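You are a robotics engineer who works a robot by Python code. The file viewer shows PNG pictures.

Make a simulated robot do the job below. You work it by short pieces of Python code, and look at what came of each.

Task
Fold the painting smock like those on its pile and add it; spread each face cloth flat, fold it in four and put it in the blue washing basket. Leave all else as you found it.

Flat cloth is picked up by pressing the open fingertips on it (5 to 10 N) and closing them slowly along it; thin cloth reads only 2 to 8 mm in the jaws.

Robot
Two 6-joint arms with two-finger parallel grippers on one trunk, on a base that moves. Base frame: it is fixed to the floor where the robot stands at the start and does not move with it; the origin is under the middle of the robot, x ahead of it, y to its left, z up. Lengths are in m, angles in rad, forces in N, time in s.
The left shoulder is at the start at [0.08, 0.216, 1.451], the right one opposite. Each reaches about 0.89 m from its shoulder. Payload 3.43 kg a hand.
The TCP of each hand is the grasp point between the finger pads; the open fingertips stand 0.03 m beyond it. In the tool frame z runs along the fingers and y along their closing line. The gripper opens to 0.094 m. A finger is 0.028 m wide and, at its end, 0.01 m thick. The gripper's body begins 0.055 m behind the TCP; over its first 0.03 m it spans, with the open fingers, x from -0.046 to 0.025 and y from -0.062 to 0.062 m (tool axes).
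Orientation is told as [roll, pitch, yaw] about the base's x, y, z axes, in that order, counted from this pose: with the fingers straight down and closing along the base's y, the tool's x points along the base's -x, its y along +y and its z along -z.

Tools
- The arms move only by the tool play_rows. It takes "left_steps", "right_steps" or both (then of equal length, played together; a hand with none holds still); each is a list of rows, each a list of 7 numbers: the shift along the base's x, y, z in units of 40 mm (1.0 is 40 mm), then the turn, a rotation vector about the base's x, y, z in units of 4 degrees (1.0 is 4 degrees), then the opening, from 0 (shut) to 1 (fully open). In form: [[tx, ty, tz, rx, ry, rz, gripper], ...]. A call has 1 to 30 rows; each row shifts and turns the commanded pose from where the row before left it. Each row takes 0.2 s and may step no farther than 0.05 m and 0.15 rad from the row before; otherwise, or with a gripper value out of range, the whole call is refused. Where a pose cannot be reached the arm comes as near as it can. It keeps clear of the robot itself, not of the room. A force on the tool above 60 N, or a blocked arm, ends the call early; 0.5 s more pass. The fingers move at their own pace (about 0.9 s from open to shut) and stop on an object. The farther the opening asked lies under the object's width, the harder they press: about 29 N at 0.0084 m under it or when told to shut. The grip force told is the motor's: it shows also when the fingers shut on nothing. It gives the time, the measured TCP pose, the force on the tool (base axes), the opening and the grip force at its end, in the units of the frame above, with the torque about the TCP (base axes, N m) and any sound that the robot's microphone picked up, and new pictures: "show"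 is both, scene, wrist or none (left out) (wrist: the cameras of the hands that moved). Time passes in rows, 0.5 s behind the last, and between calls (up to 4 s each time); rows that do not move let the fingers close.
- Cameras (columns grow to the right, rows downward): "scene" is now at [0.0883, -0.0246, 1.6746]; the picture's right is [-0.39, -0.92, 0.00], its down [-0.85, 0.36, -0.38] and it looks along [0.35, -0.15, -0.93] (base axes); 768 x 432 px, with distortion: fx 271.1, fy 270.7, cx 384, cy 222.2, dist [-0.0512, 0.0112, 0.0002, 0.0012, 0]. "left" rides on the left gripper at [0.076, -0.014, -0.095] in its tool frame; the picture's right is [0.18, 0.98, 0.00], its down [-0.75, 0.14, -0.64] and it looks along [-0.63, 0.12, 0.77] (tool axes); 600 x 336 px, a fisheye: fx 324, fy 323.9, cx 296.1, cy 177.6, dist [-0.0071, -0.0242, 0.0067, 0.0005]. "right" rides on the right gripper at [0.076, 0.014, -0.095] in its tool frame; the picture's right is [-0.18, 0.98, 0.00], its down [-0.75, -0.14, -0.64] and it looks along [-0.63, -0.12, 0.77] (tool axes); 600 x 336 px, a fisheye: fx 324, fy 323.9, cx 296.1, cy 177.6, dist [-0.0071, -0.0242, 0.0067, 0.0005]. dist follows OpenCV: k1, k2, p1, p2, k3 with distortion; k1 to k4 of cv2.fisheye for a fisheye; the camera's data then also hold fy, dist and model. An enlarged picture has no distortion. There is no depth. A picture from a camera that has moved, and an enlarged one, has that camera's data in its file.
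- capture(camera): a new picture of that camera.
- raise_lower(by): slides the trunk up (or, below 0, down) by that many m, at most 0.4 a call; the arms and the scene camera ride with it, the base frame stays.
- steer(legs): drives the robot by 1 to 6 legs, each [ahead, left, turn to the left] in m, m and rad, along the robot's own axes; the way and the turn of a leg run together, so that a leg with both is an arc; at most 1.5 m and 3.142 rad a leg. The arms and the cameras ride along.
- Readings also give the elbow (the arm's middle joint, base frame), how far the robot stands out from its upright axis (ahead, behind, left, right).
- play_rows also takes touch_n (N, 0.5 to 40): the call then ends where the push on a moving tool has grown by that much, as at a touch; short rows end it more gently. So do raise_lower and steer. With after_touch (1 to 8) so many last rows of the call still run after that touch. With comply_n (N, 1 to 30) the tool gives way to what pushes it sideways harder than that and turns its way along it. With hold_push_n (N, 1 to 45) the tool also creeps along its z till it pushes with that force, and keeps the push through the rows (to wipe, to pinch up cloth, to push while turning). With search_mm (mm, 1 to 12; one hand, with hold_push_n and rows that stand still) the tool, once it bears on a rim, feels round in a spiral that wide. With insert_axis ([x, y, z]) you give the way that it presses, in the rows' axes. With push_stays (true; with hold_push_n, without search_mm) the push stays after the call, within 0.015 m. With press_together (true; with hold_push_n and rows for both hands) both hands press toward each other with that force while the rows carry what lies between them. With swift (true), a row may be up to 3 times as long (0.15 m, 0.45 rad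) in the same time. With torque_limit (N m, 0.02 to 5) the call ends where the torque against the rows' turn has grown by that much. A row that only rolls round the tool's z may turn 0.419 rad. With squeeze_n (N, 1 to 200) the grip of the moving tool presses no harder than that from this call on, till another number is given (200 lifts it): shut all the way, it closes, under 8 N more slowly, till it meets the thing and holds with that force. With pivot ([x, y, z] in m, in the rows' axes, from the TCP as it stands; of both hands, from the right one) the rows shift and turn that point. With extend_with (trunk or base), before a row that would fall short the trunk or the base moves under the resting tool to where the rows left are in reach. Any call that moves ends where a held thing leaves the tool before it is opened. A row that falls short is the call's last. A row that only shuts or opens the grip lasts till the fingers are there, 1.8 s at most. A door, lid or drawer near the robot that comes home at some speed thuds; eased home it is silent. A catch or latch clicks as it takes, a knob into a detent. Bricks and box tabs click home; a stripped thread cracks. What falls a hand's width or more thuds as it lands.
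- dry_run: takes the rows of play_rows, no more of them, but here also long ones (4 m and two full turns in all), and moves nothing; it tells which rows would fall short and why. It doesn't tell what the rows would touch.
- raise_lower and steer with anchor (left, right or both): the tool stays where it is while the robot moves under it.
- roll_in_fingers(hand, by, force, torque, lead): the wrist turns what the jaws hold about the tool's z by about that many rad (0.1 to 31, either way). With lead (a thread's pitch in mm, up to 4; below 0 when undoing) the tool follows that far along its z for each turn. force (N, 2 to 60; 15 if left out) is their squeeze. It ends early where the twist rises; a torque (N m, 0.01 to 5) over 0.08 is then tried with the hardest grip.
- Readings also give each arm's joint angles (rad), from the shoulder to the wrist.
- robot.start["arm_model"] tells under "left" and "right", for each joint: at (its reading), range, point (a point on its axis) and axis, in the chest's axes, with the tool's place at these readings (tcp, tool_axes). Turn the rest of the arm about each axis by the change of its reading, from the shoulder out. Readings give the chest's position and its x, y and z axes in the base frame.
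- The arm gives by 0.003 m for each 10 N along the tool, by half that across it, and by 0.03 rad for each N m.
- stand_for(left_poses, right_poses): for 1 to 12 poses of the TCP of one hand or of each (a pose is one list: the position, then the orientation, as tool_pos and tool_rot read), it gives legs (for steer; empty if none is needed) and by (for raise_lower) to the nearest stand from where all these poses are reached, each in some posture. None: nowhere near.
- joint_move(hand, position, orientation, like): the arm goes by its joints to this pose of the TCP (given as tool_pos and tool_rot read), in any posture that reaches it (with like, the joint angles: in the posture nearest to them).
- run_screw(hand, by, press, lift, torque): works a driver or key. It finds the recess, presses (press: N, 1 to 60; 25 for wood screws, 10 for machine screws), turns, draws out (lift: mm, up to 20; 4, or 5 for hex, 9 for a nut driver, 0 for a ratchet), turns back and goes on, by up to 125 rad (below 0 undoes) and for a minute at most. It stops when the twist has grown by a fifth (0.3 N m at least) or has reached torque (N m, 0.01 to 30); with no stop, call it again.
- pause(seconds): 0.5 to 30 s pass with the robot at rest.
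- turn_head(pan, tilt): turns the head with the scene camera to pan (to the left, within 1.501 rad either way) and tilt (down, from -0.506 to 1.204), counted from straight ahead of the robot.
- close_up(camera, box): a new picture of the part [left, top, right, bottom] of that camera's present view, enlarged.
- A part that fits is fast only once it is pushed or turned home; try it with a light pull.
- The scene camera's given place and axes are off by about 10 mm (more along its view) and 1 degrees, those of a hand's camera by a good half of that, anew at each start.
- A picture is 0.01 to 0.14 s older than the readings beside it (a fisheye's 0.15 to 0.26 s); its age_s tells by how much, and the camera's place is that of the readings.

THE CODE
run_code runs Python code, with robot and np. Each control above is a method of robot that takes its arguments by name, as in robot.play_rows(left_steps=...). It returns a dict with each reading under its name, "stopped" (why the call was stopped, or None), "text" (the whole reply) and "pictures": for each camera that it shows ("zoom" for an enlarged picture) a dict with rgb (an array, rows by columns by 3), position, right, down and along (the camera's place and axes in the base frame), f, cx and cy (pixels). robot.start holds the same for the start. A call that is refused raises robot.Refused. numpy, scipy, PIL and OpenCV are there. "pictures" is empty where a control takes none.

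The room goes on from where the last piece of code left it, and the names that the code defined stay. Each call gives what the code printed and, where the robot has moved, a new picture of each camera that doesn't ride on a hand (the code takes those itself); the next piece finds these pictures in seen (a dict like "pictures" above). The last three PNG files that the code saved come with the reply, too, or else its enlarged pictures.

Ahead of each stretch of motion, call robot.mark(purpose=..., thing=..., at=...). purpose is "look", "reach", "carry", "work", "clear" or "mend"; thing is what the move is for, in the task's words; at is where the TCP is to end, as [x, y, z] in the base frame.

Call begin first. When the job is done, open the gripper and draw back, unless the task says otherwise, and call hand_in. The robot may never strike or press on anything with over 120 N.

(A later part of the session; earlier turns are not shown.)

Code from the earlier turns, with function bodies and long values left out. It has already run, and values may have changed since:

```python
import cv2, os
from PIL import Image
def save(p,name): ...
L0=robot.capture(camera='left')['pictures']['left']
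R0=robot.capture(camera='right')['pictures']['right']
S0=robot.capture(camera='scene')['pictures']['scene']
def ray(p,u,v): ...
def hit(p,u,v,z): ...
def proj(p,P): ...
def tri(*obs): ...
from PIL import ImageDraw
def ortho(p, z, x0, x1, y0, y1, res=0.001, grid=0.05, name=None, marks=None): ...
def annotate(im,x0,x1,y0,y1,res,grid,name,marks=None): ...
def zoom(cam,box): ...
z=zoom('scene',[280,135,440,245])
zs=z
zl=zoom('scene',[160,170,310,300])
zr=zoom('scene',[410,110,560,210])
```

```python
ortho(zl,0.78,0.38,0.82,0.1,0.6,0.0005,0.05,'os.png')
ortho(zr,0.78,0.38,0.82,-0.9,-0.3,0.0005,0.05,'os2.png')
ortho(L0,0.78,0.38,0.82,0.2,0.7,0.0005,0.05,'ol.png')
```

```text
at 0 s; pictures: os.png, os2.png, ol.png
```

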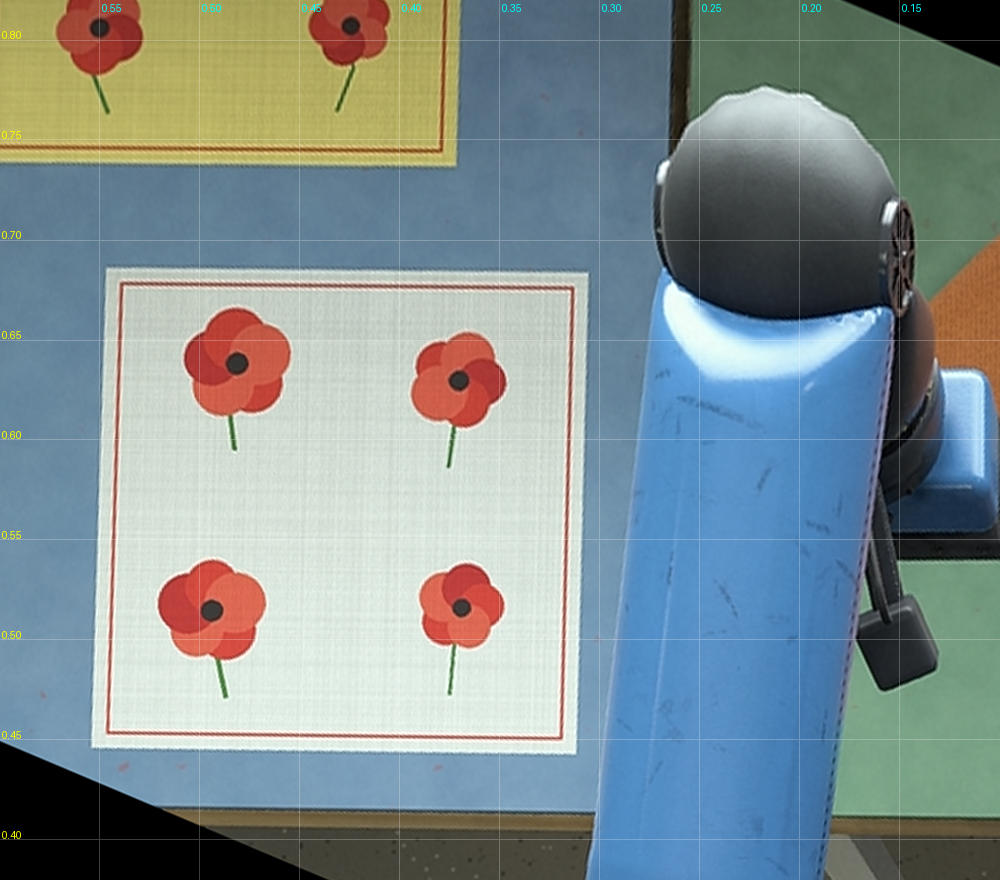

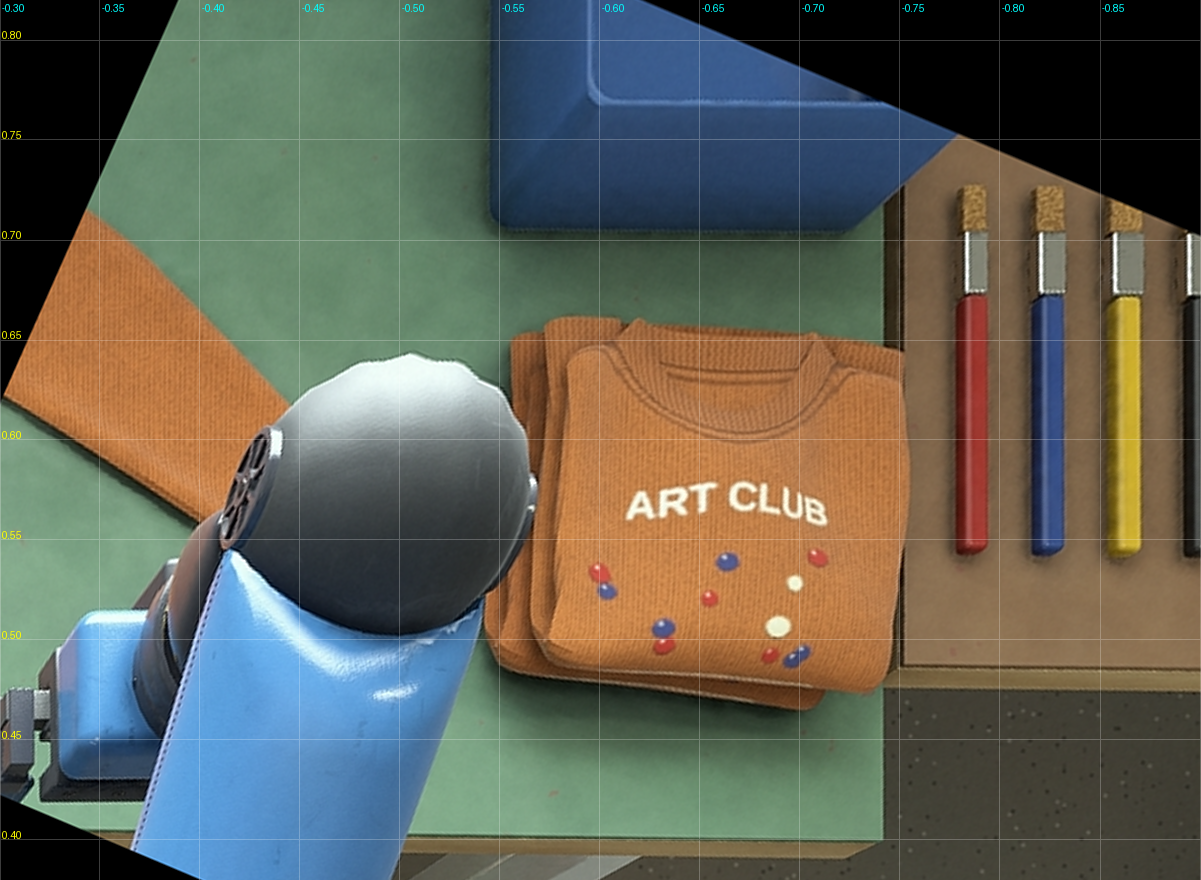

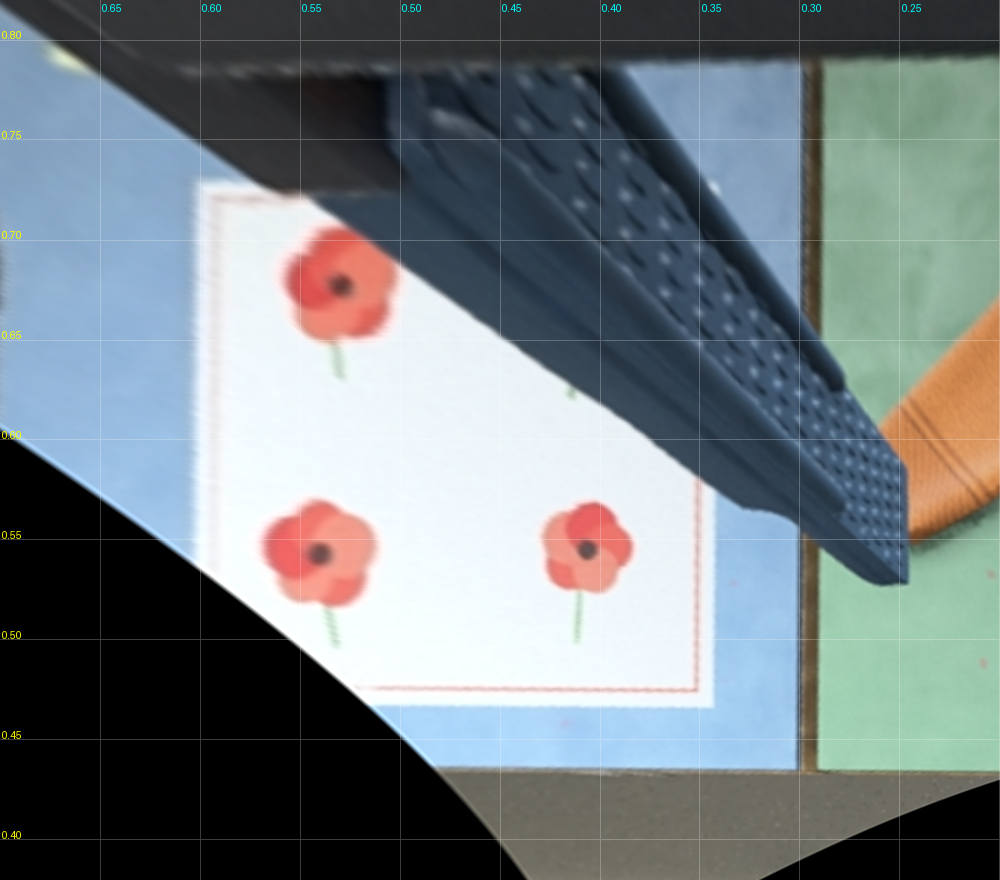

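```python
from scipy.optimize import least_squares
from scipy.spatial.transform import Rotation as Rot
def o2w(c,r,x1,y1,res,z=0.78): return np.array([x1-r*res,y1-c*res,z])
s1=lambda c,r:('s',o2w(c,r,.82,.15,.0005)); s2=lambda c,r:('s',o2w(c,r,.82,.6,.0005)); s3=lambda c,r:('s',o2w(c,r,.82,-.3,.0005))
l1=lambda c,r:('l',o2w(c,r,.82,.45,.0005)); l2=lambda c,r:('l',o2w(c,r,.82,.7,.0005)); r1=lambda c,r:('r',o2w(c,r,.82,.25,.0007))
PTS=[('sm',[s1(610,354),l1(1222,262)]),('sm',[s1(622,313),l1(1236,215)]),('sm',[s1(672,541),l1(1290,467),r1(607,352)]),
('sm',[s1(452,538),l1(1049,467)]),('sm',[s1(672,414),l1(1290,327)]),('f',[s1(260,364),l1(838,275),r1(313,214)]),
('f',[s1(294,771),r1(335,514)]),('f',[s1(820,775),r1(711,520)]),('f',[s1(291,700),l1(872,646),r1(331,463)]),
('t',[s1(226,435),l1(798,355)]),('t',[s1(203,606),l1(777,545)]),('t',[s1(865,638),r1(746,425)]),('t',[s3(883,839),r1(1393,573)]),
('t',[s2(461,607),l2(587,549)]),('t',[s2(211,610),l2(320,553)]),('t',[s2(237,363),l2(340,285)]),('t',[s2(576,754),l2(714,707)]),
('f',[s3(778,626),r1(1379,395)]),('f',[s3(795,583),r1(1395,359)]),('f',[s3(727,561),r1(1341,342)]),('f',[s3(663,628),r1(1286,397)]),('f',[s3(607,591),r1(1237,369)])]
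C0={'s':S0,'l':L0,'r':R0}
def axes(p): return np.array([p['right'],p['down'],p['along']]).T
def corr(p,c):
    q=dict(p);A=axes(p);A2=A@Rot.from_rotvec(c[3:]).as_matrix()
    q['position']=np.array(p['position'])+A@c[:3];q['right'],q['down'],q['along']=A2.T
    return q
def res(v):
    cs={k:v[6*i:6*i+6] for i,k in enumerate('slr')};zt,zs_=v[18:20];out=[]
    for k in 'slr':
        s=1 if k=='s' else .55
        out+=list(cs[k][:3]/(0.007*s))+list(cs[k][3:]/(0.012*s))
    for i,(t,ob) in enumerate(PTS):
        P=v[20+3*i:23+3*i]
        if t=='t': out.append((P[2]-zt)/0.0005)
        if t=='sm': out.append((P[2]-zs_)/0.001)
        for k,W in ob:
            p=C0[k];d=axes(p).T@(W-p['position']);q=corr(p,cs[k]);d=axes(q)@d;d/=np.linalg.norm(d)
            e=P-q['position'];out+=list((e-d*(e@d))/0.001)
    return np.array(out)
v0=np.r_[np.zeros(18),.8,.8,np.concatenate([ob[0][1] for t,ob in PTS])]
sol=least_squares(res,v0,loss='soft_l1');v=sol.x
print(v[:18].reshape(3,6).round(4),v[18:20],sol.cost); print(v[20:].reshape(-1,3).round(4))
CORR={'scene':v[:6].copy(),'left':v[6:12].copy(),'right':v[12:18].copy()}
cov=np.linalg.inv(sol.jac.T@sol.jac);print(np.sqrt(np.diag(cov))[:26].round(4))
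```

```text
[[-0.0019 -0.0019 -0.0021  0.0136 -0.0193  0.0044]
 [-0.0028 -0.0047  0.0055  0.0035  0.0001  0.0087]
 [ 0.0019  0.0017 -0.0068 -0.002   0.0038 -0.006 ]] [0.78682224 0.79015181] 9.03025184751761
[[ 0.6641 -0.1409  0.7902]
 [ 0.685  -0.1469  0.7903]
 [ 0.5693 -0.1717  0.79  ]
 [ 0.5713 -0.0618  0.7901]
 [ 0.6338 -0.1718  0.7902]
 [ 0.6625  0.0342  0.7882]
 [ 0.4549  0.0169  0.7882]
 [ 0.4504 -0.2447  0.7927]
 [ 0.4901  0.019   0.7889]
 [ 0.6264  0.0522  0.7868]
 [ 0.5386  0.0629  0.7868]
 [ 0.5213 -0.2686  0.7868]
 [ 0.4201 -0.7224  0.7868]
 [ 0.5394  0.388   0.7868]
 [ 0.5385  0.5153  0.7868]
 [ 0.6649  0.5039  0.7868]
 [ 0.4644  0.3287  0.7868]
 [ 0.5031 -0.6367  0.8352]
 [ 0.5229 -0.6438  0.8366]
 [ 0.5333 -0.6126  0.8363]
 [ 0.5029 -0.584   0.8338]
 [ 0.5231 -0.5607  0.8293]]
[0.0064 0.0063 0.0067 0.0071 0.0073 0.0062 0.0041 0.0044 0.0071 0.0057
 0.0049 0.0059 0.0039 0.0038 0.0063 0.0065 0.0054 0.0056 0.0078 0.0079
 0.008  0.0042 0.0079 0.0082 0.0043 0.0079]
at 0 s; pictures: none, as the robot has not moved
```

```python
ZT=0.787
def fix(p,cam): return corr(p,CORR[cam])
Sc=fix(S0,'scene')
for n,(u,v) in dict(f1=(652,580),f2=(622,592),f3=(948,440),f4=(356,692),f5=(1090,410)).items(): print(n,hit(Sc,u/2,v/2,0).round(3))
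Rc=fix(R0,'right')
for n,(u,v) in dict(f1=(368,68),f2=(338,122),f3=(100,150)).items(): print(n,hit(Rc,u/2,v/2,0).round(3))
def mosaic(z,x0,x1,y0,y1,res=0.0007,name='m.png',grid=0.05,nx=2,ny=2,marks=None,cam='scene'):
    p=fix(robot.capture(camera=cam)['pictures'][cam],cam)
    im=ortho(p,z,x0,x1,y0,y1,res); H,W=p['rgb'].shape[:2]
    xe=np.linspace(x0,x1,nx+1);ye=np.linspace(y0,y1,ny+1);zz=[]
    for i in range(nx):
        for j in range(ny):
            uv=proj(p,[[x,y,z] for x in xe[i:i+2] for y in ye[j:j+2]])
            b=[max(0,uv[:,0].min()-3),max(0,uv[:,1].min()-3),min(W,uv[:,0].max()+3),min(H,uv[:,1].max()+3)]
            if b[2]-b[0]<10 or b[3]-b[1]<10: continue
            q=fix(zoom(cam,b),cam);zz.append(q)
            o=ortho(q,z,x0,x1,y0,y1,res)
            r0,r1_=int((x1-xe[i+1])/res),int((x1-xe[i])/res)+1;c0,c1=int((y1-ye[j+1])/res),int((y1-ye[j])/res)+1
            sub=o[r0:r1_,c0:c1];m=sub.sum(2)>0
            im[r0:r1_,c0:c1][m]=sub[m]
    if name: annotate(im,x0,x1,y0,y1,res,grid,name,marks)
    return im,zz
im,zz=mosaic(ZT,0.38,1.15,-0.85,0.35,0.0008,'m.png',nx=2,ny=4)
# arm model
AM=robot.start['arm_model']
def fk(hand,q,full=False):
    m=AM[hand];T=np.eye(4);pts=[]
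    for i in range(7):
        a=np.array(m['axis'][i]);p=np.array(m['point'][i])
        pts.append((T@np.r_[p,1])[:3])
        if np.linalg.norm(a)<.5: continue
        R=Rot.from_rotvec(a/np.linalg.norm(a)*(q[i]-m['at'][i])).as_matrix()
        S=np.eye(4);S[:3,:3]=R;S[:3,3]=p-R@p;T=T@S
    P=(T@np.r_[m['tcp'],1])[:3];R=T[:3,:3]@np.array(m['tool_axes']).T
    return (P,R,pts) if full else (P,R)
RB=np.diag([-1.,1,-1])
def rpy2R(e): return Rot.from_euler('xyz',e).as_matrix()@RB
def R2rpy(R): return Rot.from_matrix(R@RB.T).as_euler('xyz')
def ori(yaw=0,fwd=0,side=0):
    # degrees: spin about vertical, then fingers lean to +x (fwd) and +y (side)
    return Rot.from_rotvec(np.radians([side,-fwd,0])).as_matrix()@Rot.from_euler('z',yaw,degrees=True).as_matrix()@RB
IDX=[0,1,3,4,5,6]
def ik(hand,P,R,chest,q0=None):
    m=AM[hand];q0=np.array(m['at'] if q0 is None else q0,float);rg=np.array(m['range'])[IDX]
    def f(x):
        q=q0.copy();q[IDX]=x;p,r=fk(hand,q)
        return np.r_[p+chest-P,0.2*Rot.from_matrix(r@R.T).as_rotvec()]
    s=least_squares(f,np.clip(q0[IDX],rg[:,0]+.02,rg[:,1]-.02),bounds=(rg[:,0]+.01,rg[:,1]-.01))
    q=q0.copy();q[IDX]=s.x
    return q,np.linalg.norm(s.fun)
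for bx in (0.08,0.12):
  for dz in (-0.12,-0.16,-0.2,-0.25):
    ch=np.array([bx,-0.115,1.451+dz]);row=[]
    for x in (0.44,0.48,0.55,0.75,0.78,0.81,0.84):
        q,e=ik('left',np.array([x,0.01,0.817]),ori(-90),ch);row.append(round(e*1000))
    print(bx,dz,row)
```

```text
f1 [ 0.484  0.233 -0.   ]
f2 [0.485 0.33  0.   ]
f3 [ 0.538 -0.832  0.   ]
f4 [0.508 1.155 0.   ]
f5 [ 0.442 -1.345  0.   ]
f1 [ 0.48  -0.685  0.   ]
f2 [ 0.563 -0.774  0.   ]
f3 [ 0.433 -1.361  0.   ]
0.08 -0.12 [0, 0, 0, 0, 11, 31, 51]
0.08 -0.16 [0, 0, 0, 0, 0, 19, 39]
0.08 -0.2 [20, 20, 14, 0, 0, 8, 29]
0.08 -0.25 [47, 47, 42, 0, 0, 0, 18]
0.12 -0.12 [0, 0, 0, 0, 0, 5, 24]
0.12 -0.16 [0, 0, 0, 0, 0, 0, 12]
0.12 -0.2 [18, 20, 18, 0, 0, 0, 2]
0.12 -0.25 [44, 47, 46, 0, 0, 0, 0]
at 0 s; pictures: m.png
```

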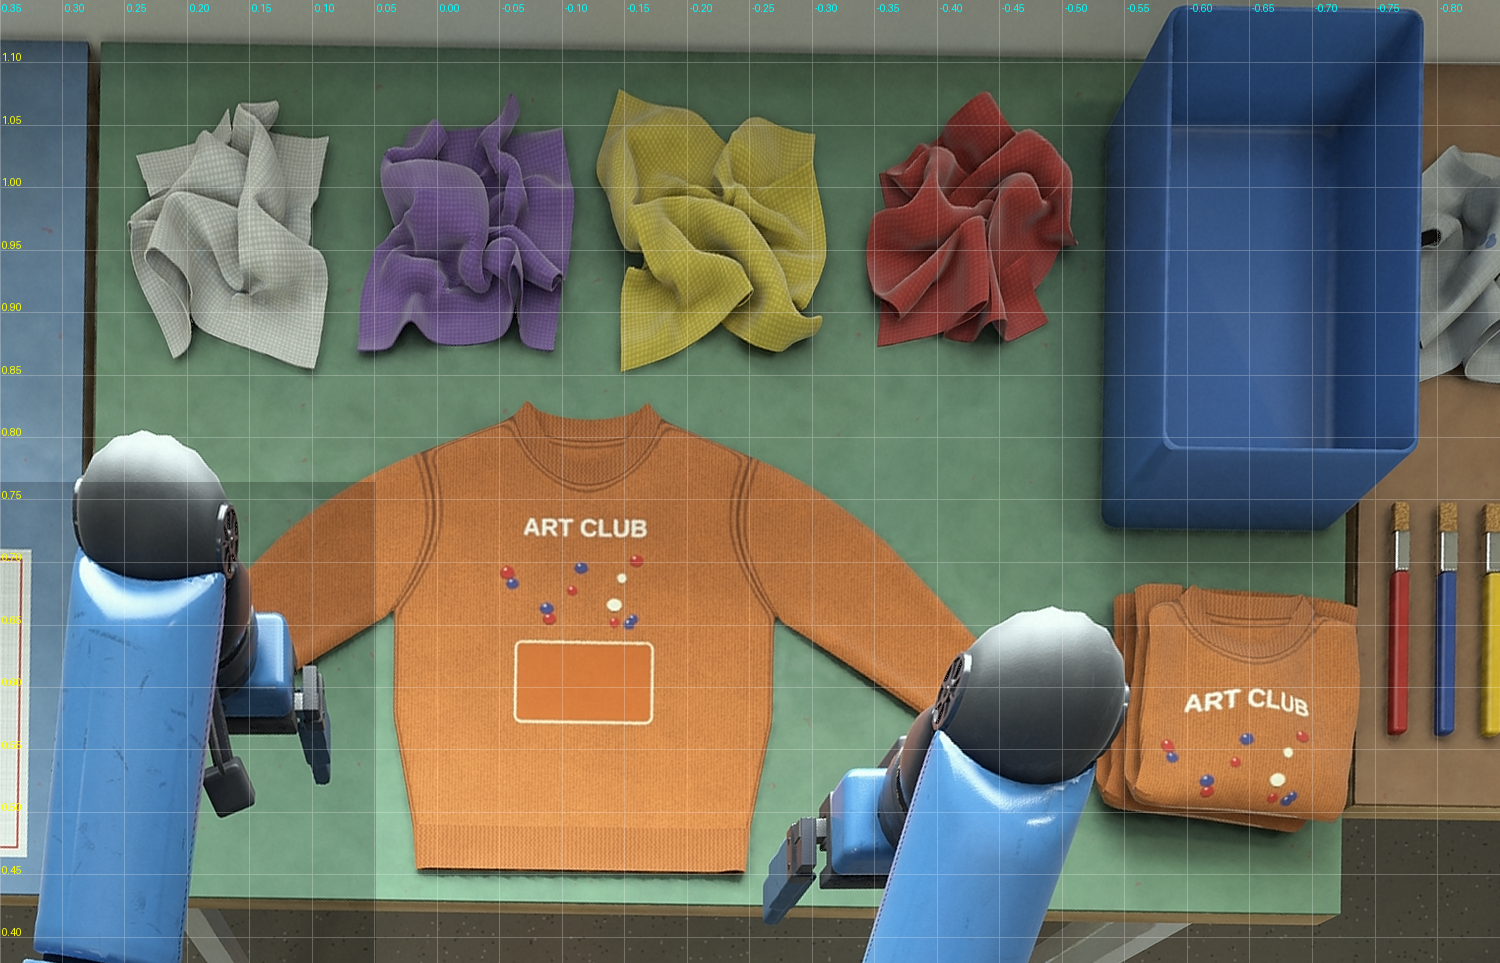

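```python
from scipy.interpolate import PchipInterpolator, CubicSpline
ST=dict(robot.start); GR={'left':1.0,'right':1.0}
def upd(r,show=True):
    global ST
    ST={**ST,**{k:v for k,v in r.items() if k!='pictures'}}
    if show:
        print('t',r.get('t'),'stopped:',r.get('stopped'))
        for h in('left','right'):
            print(' ',h,'tip',tip(h).round(4),'rpy',np.degrees(ST[h+'_tool_rot']).round(1),'F',ST[h+'_contact_force'],'w',ST[h+'_gripper_width'],'gf',ST[h+'_grasp_force'])
        extra=[l for l in r.get('text','').split('\n') if any(s in l.lower() for s in('sound','short','heard','thud','left the','leaves','note'))]
        if extra: print(extra)
    return r
def curR(h): return rpy2R(ST[h+'_tool_rot'])
def tcp(h): return np.array(ST[h+'_tool_pos'],float)
def tip(h): return tcp(h)+0.03*curR(h)[:,2]
def G(w): return float(np.clip(w/0.094,0,1))
def samples(h,keys,N,start=None):
    # keys: (row, tip position or None, R or None, grip or None)
    p0,R0_,g0=start if start else (tip(h),curR(h),GR[h])
    T=[0];P=[p0];V=[np.zeros(3)];Gs=[g0]
    for t,p,R,g in keys:
        T.append(t);P.append(P[-1] if p is None else np.array(p,float))
        V.append(V[-1] if R is None else Rot.from_matrix(R@R0_.T).as_rotvec());Gs.append(Gs[-1] if g is None else g)
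    T=np.array(T,float);Y=np.c_[np.array(P),np.array(V)]
    f=PchipInterpolator(np.r_[-1,T,T[-1]+1],np.r_[Y[:1],Y,Y[-1:]])
    out=[]
    for t in range(N+1):
        y=f(min(t,T[-1]));R=Rot.from_rotvec(y[3:]).as_matrix()@R0_
        out.append((y[:3],R,float(np.interp(t,T,Gs))))
    return out
def torows(S):
    rows=[]
    for (p,R,g),(p2,R2,g2) in zip(S[:-1],S[1:]):
        d=(p2-0.03*R2[:,2])-(p-0.03*R[:,2]);w=Rot.from_matrix(R2@R.T).as_rotvec()
        rows.append([*(d/0.04).tolist(),*(np.degrees(w)/4).tolist(),float(np.clip(g2,0,1))])
    return rows
def segd(a,b,c,d):
    s=np.linspace(0,1,12)[:,None];A=a+(b-a)*s;B=c+(d-c)*s
    return np.linalg.norm(A[:,None]-B[None],axis=2).min()
def check(SS,chest=None):
    ch=np.array(ST['chest position']) if chest is None else np.array(chest);links={}
    for h,S in SS.items():
        q=np.array(ST[h+'_joint angles']);bad=[];links[h]=[];low=9
        for i,(p,R,g) in enumerate(S):
            q,e=ik(h,p-0.03*R[:,2],R,ch,q)
            if e>0.002: bad.append((i,round(e*1000)))
            P,Rr,pts=fk(h,q,True);links[h].append((pts[3]+ch,pts[5]+ch,p-0.085*R[:,2]))
            cam=p-0.03*R[:,2]+R@np.array([0.076,0,-0.095]);low=min(low,cam[2]-0.025)
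        rows=np.array(torows(S))
        print(h,'max step %.3f m %.3f rad'%(np.linalg.norm(rows[:,:3],axis=1).max()*.04,np.radians(np.linalg.norm(rows[:,3:6],axis=1).max()*4)),'unreached',bad,'camlow %.3f'%low,'q',q.round(2))
    if len(links)==2:
        d=[min(segd(l[i],l[i+1],r[j],r[j+1]) for i in(0,1) for j in(0,1)) for l,r in zip(links['left'],links['right'])]
        print('arm axes gap min %.3f at %d'%(min(d),int(np.argmin(d))))
def plan(left=None,right=None,chk=True):
    N=int(max(k[-1][0] for k in(left,right) if k));SS={}
    for h,k in(('left',left),('right',right)):
        if k: SS[h]=samples(h,k,N)
    if chk: check({**{h:[(tip(h),curR(h),GR[h])]*(N+1) for h in('left','right')},**SS})
    return SS
def dry(SS):
    r=robot.dry_run(**{h+'_steps':torows(S)[:30] for h,S in SS.items()});print(r['text'][:900]);return r
def play(SS,**kw):
    rows={h:torows(S) for h,S in SS.items()};N=len(next(iter(rows.values())))
    for i in range(0,N,30):
        r=robot.play_rows(**{h+'_steps':v[i:i+30] for h,v in rows.items()},**kw);upd(r)
        for h in rows: GR[h]=rows[h][i:i+30][-1][6]
        if r['stopped']: break
    return r
robot.mark(purpose='reach',thing='painting smock',at=[0.77,-0.013,0.87])
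r=upd(robot.steer(legs=[[0.13,-0.118,0.0]]));print(r['text'])
SS=plan(left=[(14,[0.755,-0.013,1.015],ori(-90),G(0.045))],right=[(14,[0.752,-0.223,1.015],ori(90),G(0.045))]);dry(SS)
```

```text
t 2.0 stopped: None
  left tip [0.6188 0.0203 0.8949] rpy [-0.1 -0.1  0.2] F [1.1, 0.5, -1.0] w 0.0941 gf 0.1
  right tip [ 0.5007 -0.3879  0.9486] rpy [-0.2 -0.2  0.2] F [0.6, 0.6, 1.5] w 0.0941 gf 0.1
t: 2.0
left_tool_pos: [0.6187, 0.0204, 0.9249]
left_tool_rot: [-0.002, -0.002, 0.003]
left_contact_force: [1.1, 0.5, -1.0]
left_moment: [0.11, 0.0, -0.09]
left_gripper_width: 0.0941
left_grasp_force: 0.1
left_joint angles: [-0.192, 0.176, 0.0, 1.6, 0.0, -1.777, 0.192]
left_elbow: [0.308, 0.079, 1.101]
right_tool_pos: [0.5006, -0.3878, 0.9786]
right_tool_rot: [-0.003, -0.004, 0.004]
right_contact_force: [0.6, 0.6, 1.5]
right_moment: [0.02, -0.07, -0.09]
right_gripper_width: 0.0941
right_grasp_force: 0.1
right_joint angles: [0.19, -0.126, 0.0, 2.115, 0.0, -1.988, -0.192]
right_elbow: [0.202, -0.332, 1.087]
trunk travel left (down, up): [-0.783, 0.057]
robot x, y, heading: [0.1299, -0.1194, 0.004]
stands out: [0.54, 0.41, 0.38, 0.38]
chest position: [0.1274, -0.1154, 1.4512]
chest axes: [[1.0, 0.002, 0.0019], [-0.002, 1.0, -0.0022], [-0.0019, 0.0022, 1.0]]
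head pan, tilt: [-0.4, 1.182]
left max step 0.020 m 0.167 rad unreached [] camlow 0.995 q [-0.2   0.64  0.    1.25  0.   -1.9  -1.37]
right max step 0.033 m 0.167 rad unreached [(3, 3), (4, 5), (5, 7), (6, 8), (7, 7), (8, 5)] camlow 1.048 q [-0.2   0.63  0.    1.28  0.   -1.91 -1.37]
arm axes gap min 0.210 at 14
right hand would fall short: row 5, 6, 7, 8 (row 5: joint 5 at its end (1 is at the shoulder); short by 0.029 m and 0.14 rad; another posture of the arm reaches the last pose; with extend_with the robot looks for a place from which the rows are in reach)
at 2 s; pictures: scene
```

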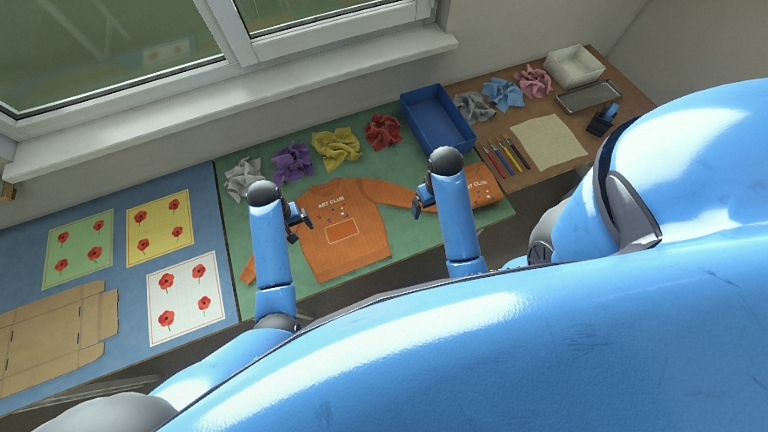

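```python
SS=plan(left=[(17,[0.768,-0.013,1.005],ori(-90),G(0.045))],right=[(8,[0.63,-0.31,0.955],ori(45,5),G(0.07)),(17,[0.765,-0.223,1.005],ori(90),G(0.045))]);r=dry(SS)
if 'short' not in r['text'] or 'no row' in r['text'].lower():
    play(SS)
    r=upd(robot.raise_lower(by=-0.155));print(r['text'])
    def hand(cam,scale=2,name=None):
        p=robot.capture(camera=cam)['pictures'][cam]
        if name: Image.fromarray(p['rgb']).resize((600*scale,336*scale),Image.LANCZOS).save(name)
        return p
    L1=hand('left',name='l.png');R1=hand('right',name='r.png')
```

```text
left max step 0.017 m 0.139 rad unreached [] camlow 0.995 q [-0.2   0.68  0.    1.16  0.   -1.84 -1.37]
right max step 0.025 m 0.130 rad unreached [] camlow 1.047 q [-0.19  0.66  0.    1.18  0.   -1.85 -1.38]
arm axes gap min 0.210 at 17
every row is in reach
t 6.3 stopped: None
  left tip [ 0.7699 -0.0142  1.0049] rpy [ -0.1   0.1 -89.8] F [-0.2, -0.9, 0.7] w 0.045 gf 0.1
  right tip [ 0.7663 -0.225   1.0034] rpy [ 0.1  0.  90. ] F [1.4, 0.7, 1.5] w 0.045 gf 0.1
t 8.8 stopped: None
  left tip [ 0.769  -0.0142  0.851 ] rpy [  0.    0.1 -89.8] F [-0.6, -1.0, -1.4] w 0.045 gf 0.1
  right tip [ 0.7667 -0.2251  0.85  ] rpy [ 0.   0.  89.9] F [0.5, 0.4, 1.2] w 0.045 gf 0.1
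t: 8.8
left_tool_pos: [0.769, -0.0143, 0.881]
left_tool_rot: [0.0, 0.002, -1.567]
left_contact_force: [-0.6, -1.0, -1.4]
left_moment: [0.16, -0.28, 0.09]
left_gripper_width: 0.045
left_grasp_force: 0.1
left_joint angles: [-0.199, 0.67, 0.0, 1.176, -0.002, -1.847, -1.372]
left_elbow: [0.46, 0.047, 1.035]
right_tool_pos: [0.7667, -0.2251, 0.88]
right_tool_rot: [0.0, 0.0, 1.569]
right_contact_force: [0.5, 0.4, 1.2]
right_moment: [-0.04, 0.22, 0.08]
right_gripper_width: 0.045
right_grasp_force: 0.1
right_joint angles: [-0.192, 0.66, 0.0, 1.194, 0.0, -1.854, -1.375]
right_elbow: [0.458, -0.286, 1.032]
trunk travel left (down, up): [-0.628, 0.212]
robot x, y, heading: [0.1333, -0.1167, -0.002]
stands out: [0.69, 0.41, 0.38, 0.38]
chest position: [0.1306, -0.1192, 1.2961]
chest axes: [[1.0, 0.0018, 0.0002], [-0.0018, 1.0, 0.0], [-0.0002, 0.0, 1.0]]
head pan, tilt: [-0.4, 1.182]
at 9 s; pictures: scene, l.png, r.png
```

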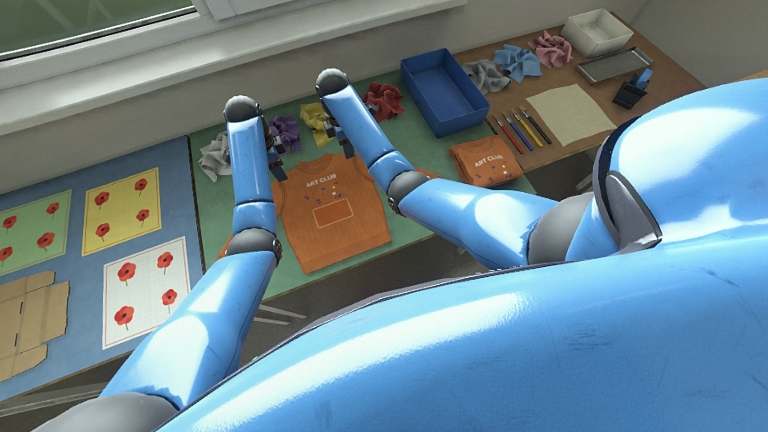

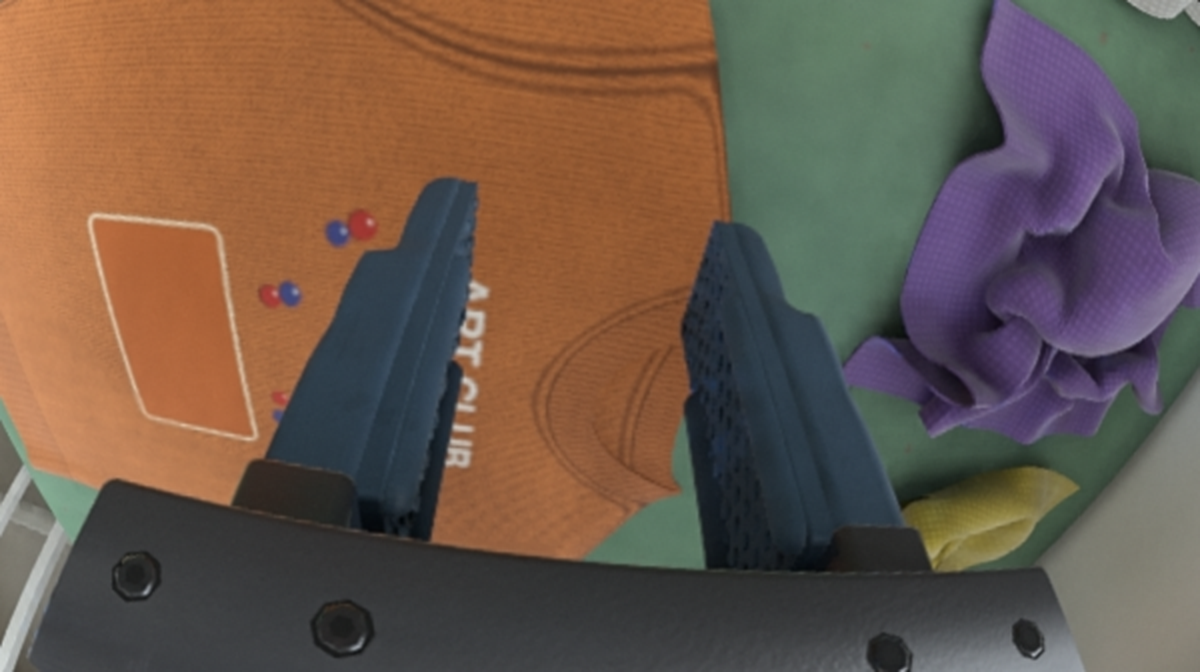

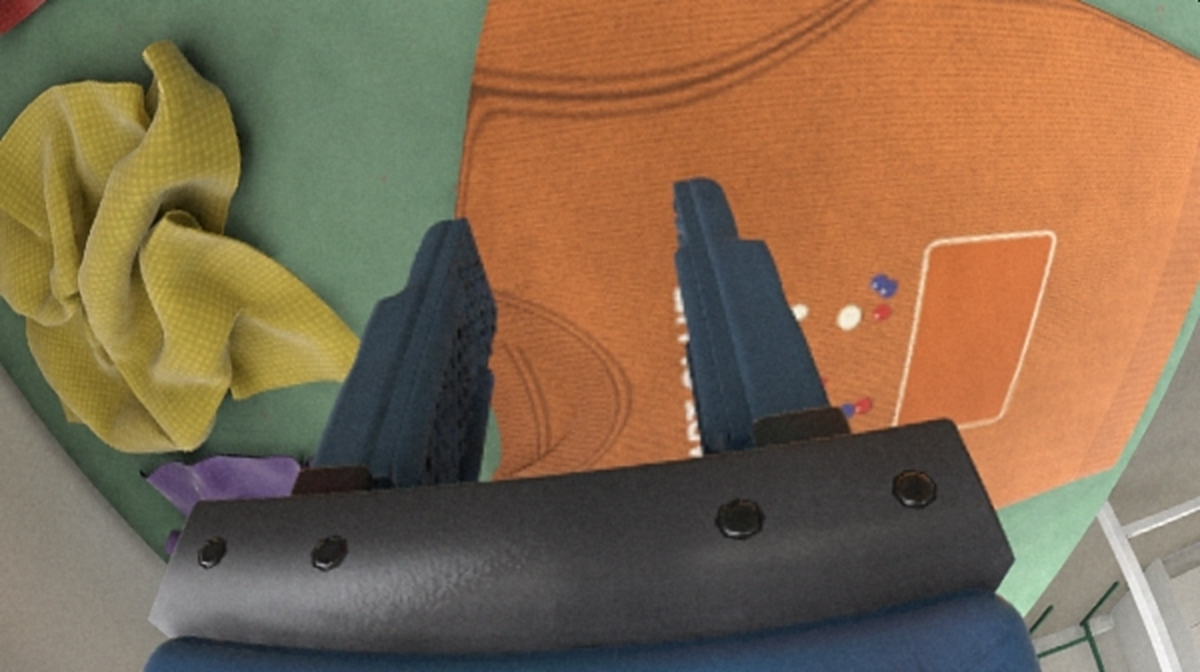

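```python
S1=robot.capture(camera='scene')['pictures']['scene']
def dirof(p,u,v): return axes(p).T@ray(p,u,v)[1]
def ob(cam,p,u,v): return (cam,p,dirof(p,u,v))
def obw(t):
    k,W=t;p=C0[k];d=axes(p).T@(W-p['position']);return ({'s':'scene','l':'left','r':'right'}[k],p,d/np.linalg.norm(d))
OBS=[(t,[obw(o) for o in obs]) for t,obs in PTS]
l=lambda u,v:ob('left',L1,u/2-.25,v/2-.25); r_=lambda u,v:ob('right',R1,u/2-.25,v/2-.25)
OBS[0][1].append(r_(849,317));OBS[1][1].append(r_(800,312))
OBS+=[('sm',[obw(s1(440,304)),l(362,224)]),('sm',[obw(s1(448,322)),l(337,232)]),('sm',[obw(s1(507,377)),l(269,295),r_(864,406)]),('sm',[obw(s1(503,360)),l(290,293)]),
 ('sm',[obw(s1(611,382)),r_(882,312),obw(l1(1222,293)),l(281,398)]),('f',[obw(s1(663,38)),l(679,490)]),('t',[obw(s1(779,49)),r_(384,179)]),('t',[obw(s1(325,51)),l(867,45)])]
OBS[2][1].extend([l(146,416),r_(1055,231)]);OBS[3][1].extend([l(89,214),r_(1003,419)]);OBS[4][1].extend([l(256,440),r_(928,243)])
# fingertip corners (tool frame known)
TOOL={'left':(np.array(robot.start['left_tool_pos']),rpy2R(robot.start['left_tool_rot'])),'right':(np.array(robot.start['right_tool_pos']),rpy2R(robot.start['right_tool_rot']))}
FT=[('left',L0,1,-1,356,170),('left',L0,-1,-1,357,283),('left',L0,1,1,826,244),('left',L0,-1,1,783,341),
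    ('right',R0,1,-1,372,239),('right',R0,-1,-1,408,327),('right',R0,1,1,783,168),('right',R0,-1,1,784,275)]
CN=['scene','left','right']
def res2(v,zt_fix=None):
    cs={k:v[6*i:6*i+6] for i,k in enumerate(CN)};zt,zs_,a=v[18:21];out=[]
    for k in CN:
        s=1 if k=='scene' else .55
        out+=list(cs[k][:3]/(0.007*s))+list(cs[k][3:]/(0.012*s))
    if zt_fix: out.append((zt-zt_fix)/0.0005)
    def e(cam,p,d,P,sg):
        q=corr(p,cs[cam]);d=axes(q)@d;x=P-q['position'];return list((x-d*(x@d))/sg)
    for i,(t,obs) in enumerate(OBS):
        P=v[21+3*i:24+3*i]
        if t=='t': out.append((P[2]-zt)/0.0005)
        if t=='sm': out.append((P[2]-zs_)/0.001)
        for cam,p,d in obs: out+=e(cam,p,d,P,0.001)
    for cam,p,sx,sy,u,vv in FT:
        o,R=TOOL[cam];out+=e(cam,p,dirof(p,u/2-.25,vv/2-.25),o+R@np.array([sx*a,sy*0.047,0.03]),0.0015)
    return np.array(out)
def init(obs):
    cam,p,d=obs[0];d=axes(p)@d;return p['position']+d*(0.79-p['position'][2])/d[2]
def bundle(zt_fix=None):
    global CORR
    v0=np.r_[CORR['scene'],CORR['left'],CORR['right'],.787,.79,0.011,np.concatenate([init(o) for t,o in OBS])]
    sol=least_squares(res2,v0,loss='soft_l1',args=(zt_fix,));v=sol.x
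    print(v[:18].reshape(3,6).round(4),v[18:21],sol.cost,res2(v)[-24:].round(1))
    CORR={k:v[6*i:6*i+6].copy() for i,k in enumerate(CN)};return v
v=bundle()
ortho(fix(L1,'left'),0.79,0.68,0.88,-0.15,0.1,0.0003,0.02,'ol.png',marks=[tip('left')])
ortho(fix(R1,'right'),0.79,0.68,0.88,-0.35,-0.1,0.0003,0.02,'or.png',marks=[tip('right')])
```

```text
[[ 0.0005 -0.0018 -0.0026  0.0166 -0.0268  0.0077]
 [ 0.0008 -0.0012  0.0152  0.0007 -0.0013  0.0106]
 [ 0.0019  0.0023  0.0005 -0.004   0.0081 -0.0029]] [0.77788315 0.78318014 0.01345895] 46.164226746794974 [ 0.2  0.9 -0.2  0.3  1.1 -0.2 -0.  -0.2 -0.1  0.2 -0.1  0.1 -0.1 -0.1
 -0.   0.2  0.1  0.1  0.4 -0.1  0.1 -0.3  0.1 -0.2]
at 9 s; pictures: ol.png, or.png
```

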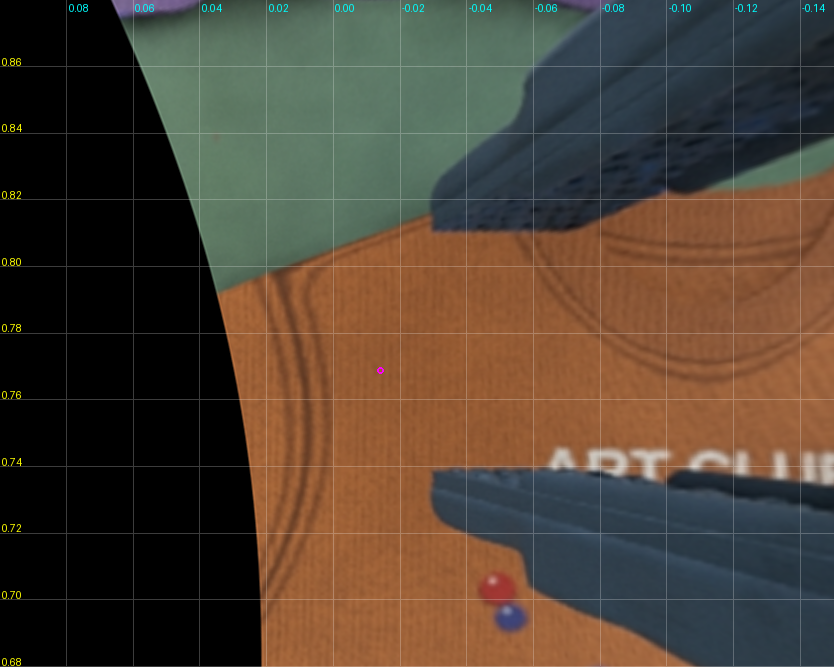

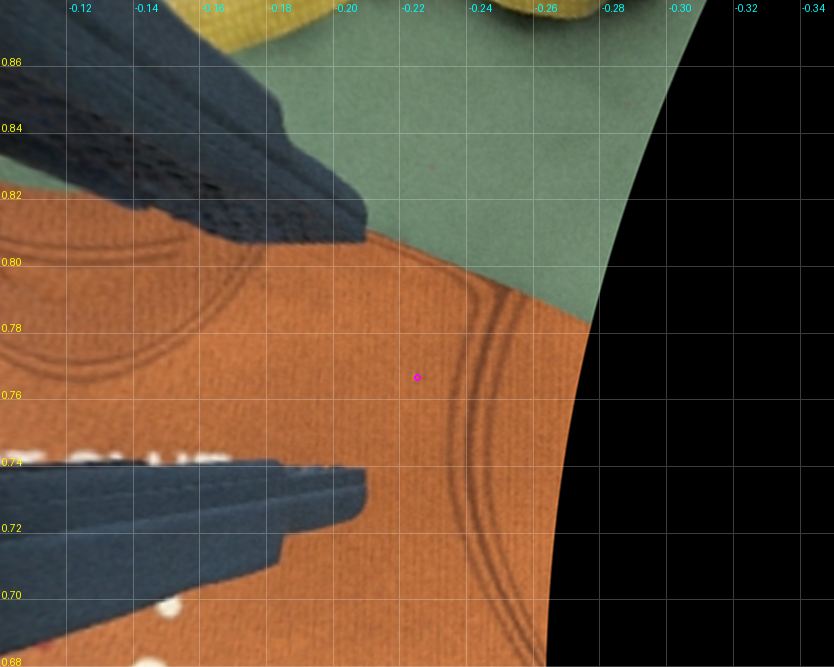

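```python
robot.mark(purpose='reach',thing='painting smock',at=[0.78,-0.013,0.81])
SS=plan(left=[(4,[0.780,-0.013,0.797],ori(-90),None)],right=[(4,[0.775,-0.223,0.797],ori(90),None)]);play(SS)
def down(hands,dist=0.03,step=0.003,n=5):
    rows={h+'_steps':[[0,0,-step/0.04,0,0,0,GR[h]]]*int(round(dist/step)) for h in hands}
    return upd(robot.play_rows(**rows,touch_n=n))
r=down(['left','right']);print(r['text'])
```

```text
left max step 0.019 m 0.001 rad unreached [] camlow 0.897 q [-0.19  0.7   0.    0.96  0.   -1.66 -1.38]
right max step 0.018 m 0.001 rad unreached [] camlow 0.897 q [-0.2   0.68  0.    0.99  0.   -1.67 -1.38]
arm axes gap min 0.210 at 4
t 10.0 stopped: None
  left tip [ 0.7801 -0.0132  0.7963] rpy [  0.3   0.  -90.3] F [-1.9, 0.1, 1.9] w 0.045 gf 0.1
  right tip [ 0.7747 -0.2231  0.7958] rpy [ 0.1  0.  89.9] F [1.0, -0.1, 2.4] w 0.045 gf 0.1
t 11.6 stopped: stopped in row 6 (left hand): the force on the tool changed by as much as was asked; the commanded pose now lies on the row's line, as far along as the tool got
  left tip [ 0.7802 -0.0128  0.7842] rpy [  0.3   0.  -90.3] F [1.3, 0.6, 0.0] w 0.045 gf 0.1
  right tip [ 0.7745 -0.2224  0.7837] rpy [ 0.1  0.  89.9] F [2.4, 0.0, 1.3] w 0.045 gf 0.0
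t: 11.6
left_tool_pos: [0.7801, -0.0128, 0.8142]
left_tool_rot: [0.005, 0.0, -1.576]
left_contact_force: [1.3, 0.6, 0.0]
left_moment: [0.01, 0.01, -0.02]
left_gripper_width: 0.045
left_grasp_force: 0.1
left_joint angles: [-0.192, 0.693, 0.0, 0.929, 0.0, -1.616, -1.386]
left_elbow: [0.466, 0.048, 1.041]
right_tool_pos: [0.7746, -0.2224, 0.8137]
right_tool_rot: [0.002, 0.0, 1.569]
right_contact_force: [2.4, 0.0, 1.3]
right_moment: [-0.11, 0.43, 0.12]
right_gripper_width: 0.045
right_grasp_force: 0.0
right_joint angles: [-0.195, 0.674, 0.0, 0.958, 0.0, -1.634, -1.374]
right_elbow: [0.461, -0.285, 1.036]
left joints allow a turn about the tool's z of: [1.571, -4.363]
right joints allow a turn about the tool's z of: [4.363, -1.571]
trunk travel left (down, up): [-0.628, 0.212]
robot x, y, heading: [0.1333, -0.1167, -0.002]
stands out: [0.7, 0.41, 0.38, 0.38]
chest position: [0.1312, -0.1191, 1.2961]
chest axes: [[1.0, 0.0017, -0.0004], [-0.0017, 1.0, 0.0], [0.0004, 0.0, 1.0]]
head pan, tilt: [-0.4, 1.182]
stopped in row 6 (left hand): the force on the tool changed by as much as was asked; the commanded pose now lies on the row's line, as far along as the tool got
at 12 s; pictures: scene
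```

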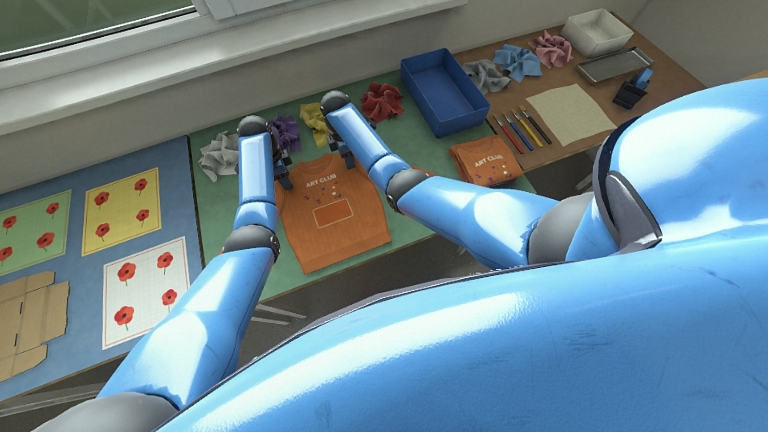

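```python
def pinch(hands,n=7,nrows=6,pre=3,shift=None):
    rows={}
    for h in hands:
        g0=GR[h];s=np.zeros(3) if not shift else np.array(shift.get(h,[0,0,0]))/0.04/nrows
        rows[h+'_steps']=[[0,0,0,0,0,0,g0]]*pre+[[*s.tolist(),0,0,0,g0*(1-(i+1)/nrows)] for i in range(nrows)]+[[0,0,0,0,0,0,0]]
    r=upd(robot.play_rows(**rows,hold_push_n=n))
    for h in hands: GR[h]=0.0
    return r
r=pinch(['left','right']);print(r['text'][-600:])
L2=hand('left',name='l.png');R2=hand('right',name='r.png')
```

```text
t 20.4 stopped: None
  left tip [ 0.779  -0.0129  0.7825] rpy [  0.4   0.1 -90.3] F [-0.2, 0.9, 5.9] w 0.0039 gf 29.1
  right tip [ 0.7736 -0.2216  0.7828] rpy [ 0.1 -0.2 90.1] F [0.1, 0.8, 8.3] w 0.0039 gf 29.1
moment: [-0.18, 0.37, -0.02]
right_gripper_width: 0.0039
right_grasp_force: 29.1
right_joint angles: [-0.195, 0.677, 0.0, 0.948, 0.003, -1.628, -1.375]
right_elbow: [0.462, -0.285, 1.037]
left joints allow a turn about the tool's z of: [1.571, -4.363]
right joints allow a turn about the tool's z of: [4.363, -1.571]
trunk travel left (down, up): [-0.628, 0.212]
robot x, y, heading: [0.1333, -0.1167, -0.002]
stands out: [0.7, 0.41, 0.38, 0.38]
chest position: [0.1296, -0.1192, 1.2961]
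chest axes: [[1.0, 0.0017, 0.001], [-0.0017, 1.0, 0.0001], [-0.001, -0.0001, 1.0]]
head pan, tilt: [-0.4, 1.182]
at 20 s; pictures: scene, l.png, r.png
```

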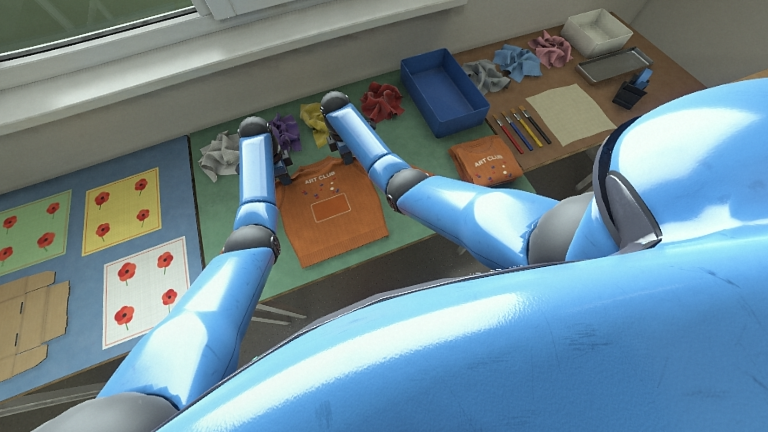

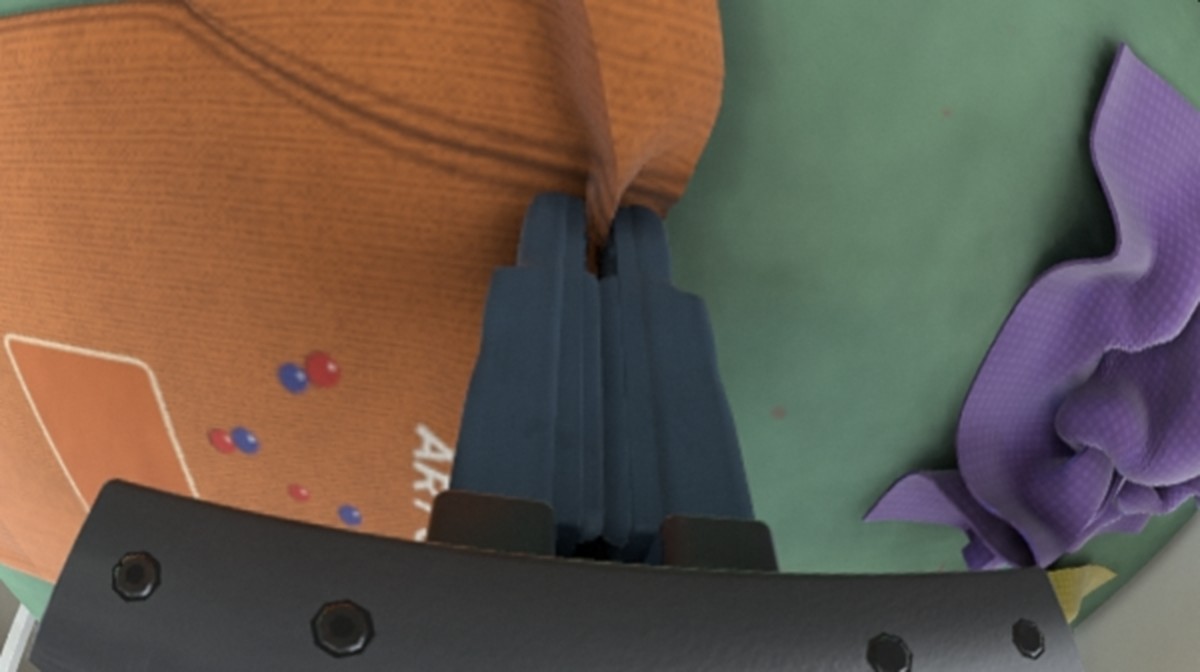

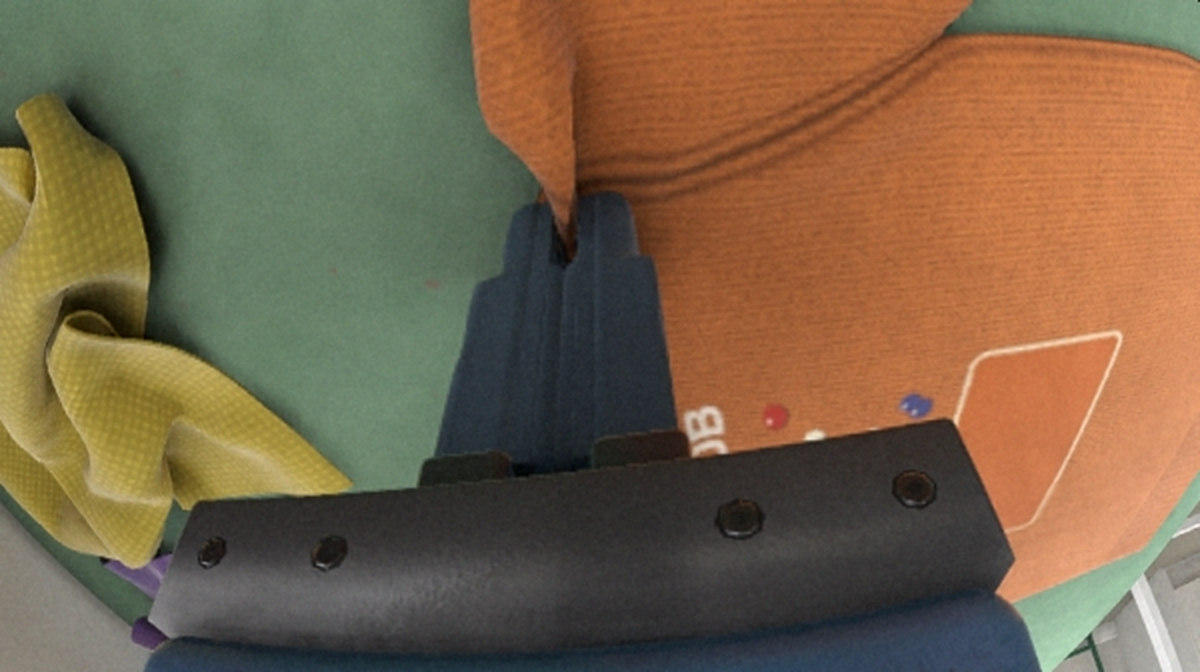

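```python
robot.mark(purpose='work',thing='painting smock',at=[0.78,-0.013,1.16])
SS=plan(left=[(8,[0.775,-0.012,0.96],ori(-90,22),None),(18,[0.80,-0.012,1.14],ori(-90,45),None)],
        right=[(8,[0.775,-0.224,0.96],ori(90,22),None),(18,[0.80,-0.224,1.14],ori(90,45),None)])
r=dry(SS)
if 'every row' in r['text']:
    play(SS)
    def sz(box,name,cam='scene'):
        q=zoom(cam,box);Image.fromarray(q['rgb']).save(name);return fix(q,cam)
    sz([200,30,480,260],'z.png');hand('left',name='l.png');hand('right',name='r.png')
```

```text
left max step 0.029 m 0.062 rad unreached [] camlow 0.883 q [-0.25  0.69  0.    1.97 -0.19 -1.89 -1.45]
right max step 0.029 m 0.064 rad unreached [] camlow 0.883 q [-0.26  0.69  0.    1.97 -0.19 -1.89 -1.45]
arm axes gap min 0.209 at 0
every row is in reach
t 24.9 stopped: None
  left tip [ 0.8011 -0.0121  1.1372] rpy [ 44.6   0.  -90.2] F [-1.1, -1.6, -0.8] w 0.0034 gf 28.8
  right tip [ 0.8012 -0.2252  1.1369] rpy [-44.9   0.2  89.9] F [1.5, 2.3, 2.0] w 0.0039 gf 28.9
at 27 s; pictures: scene, z.png, l.png, r.png
```

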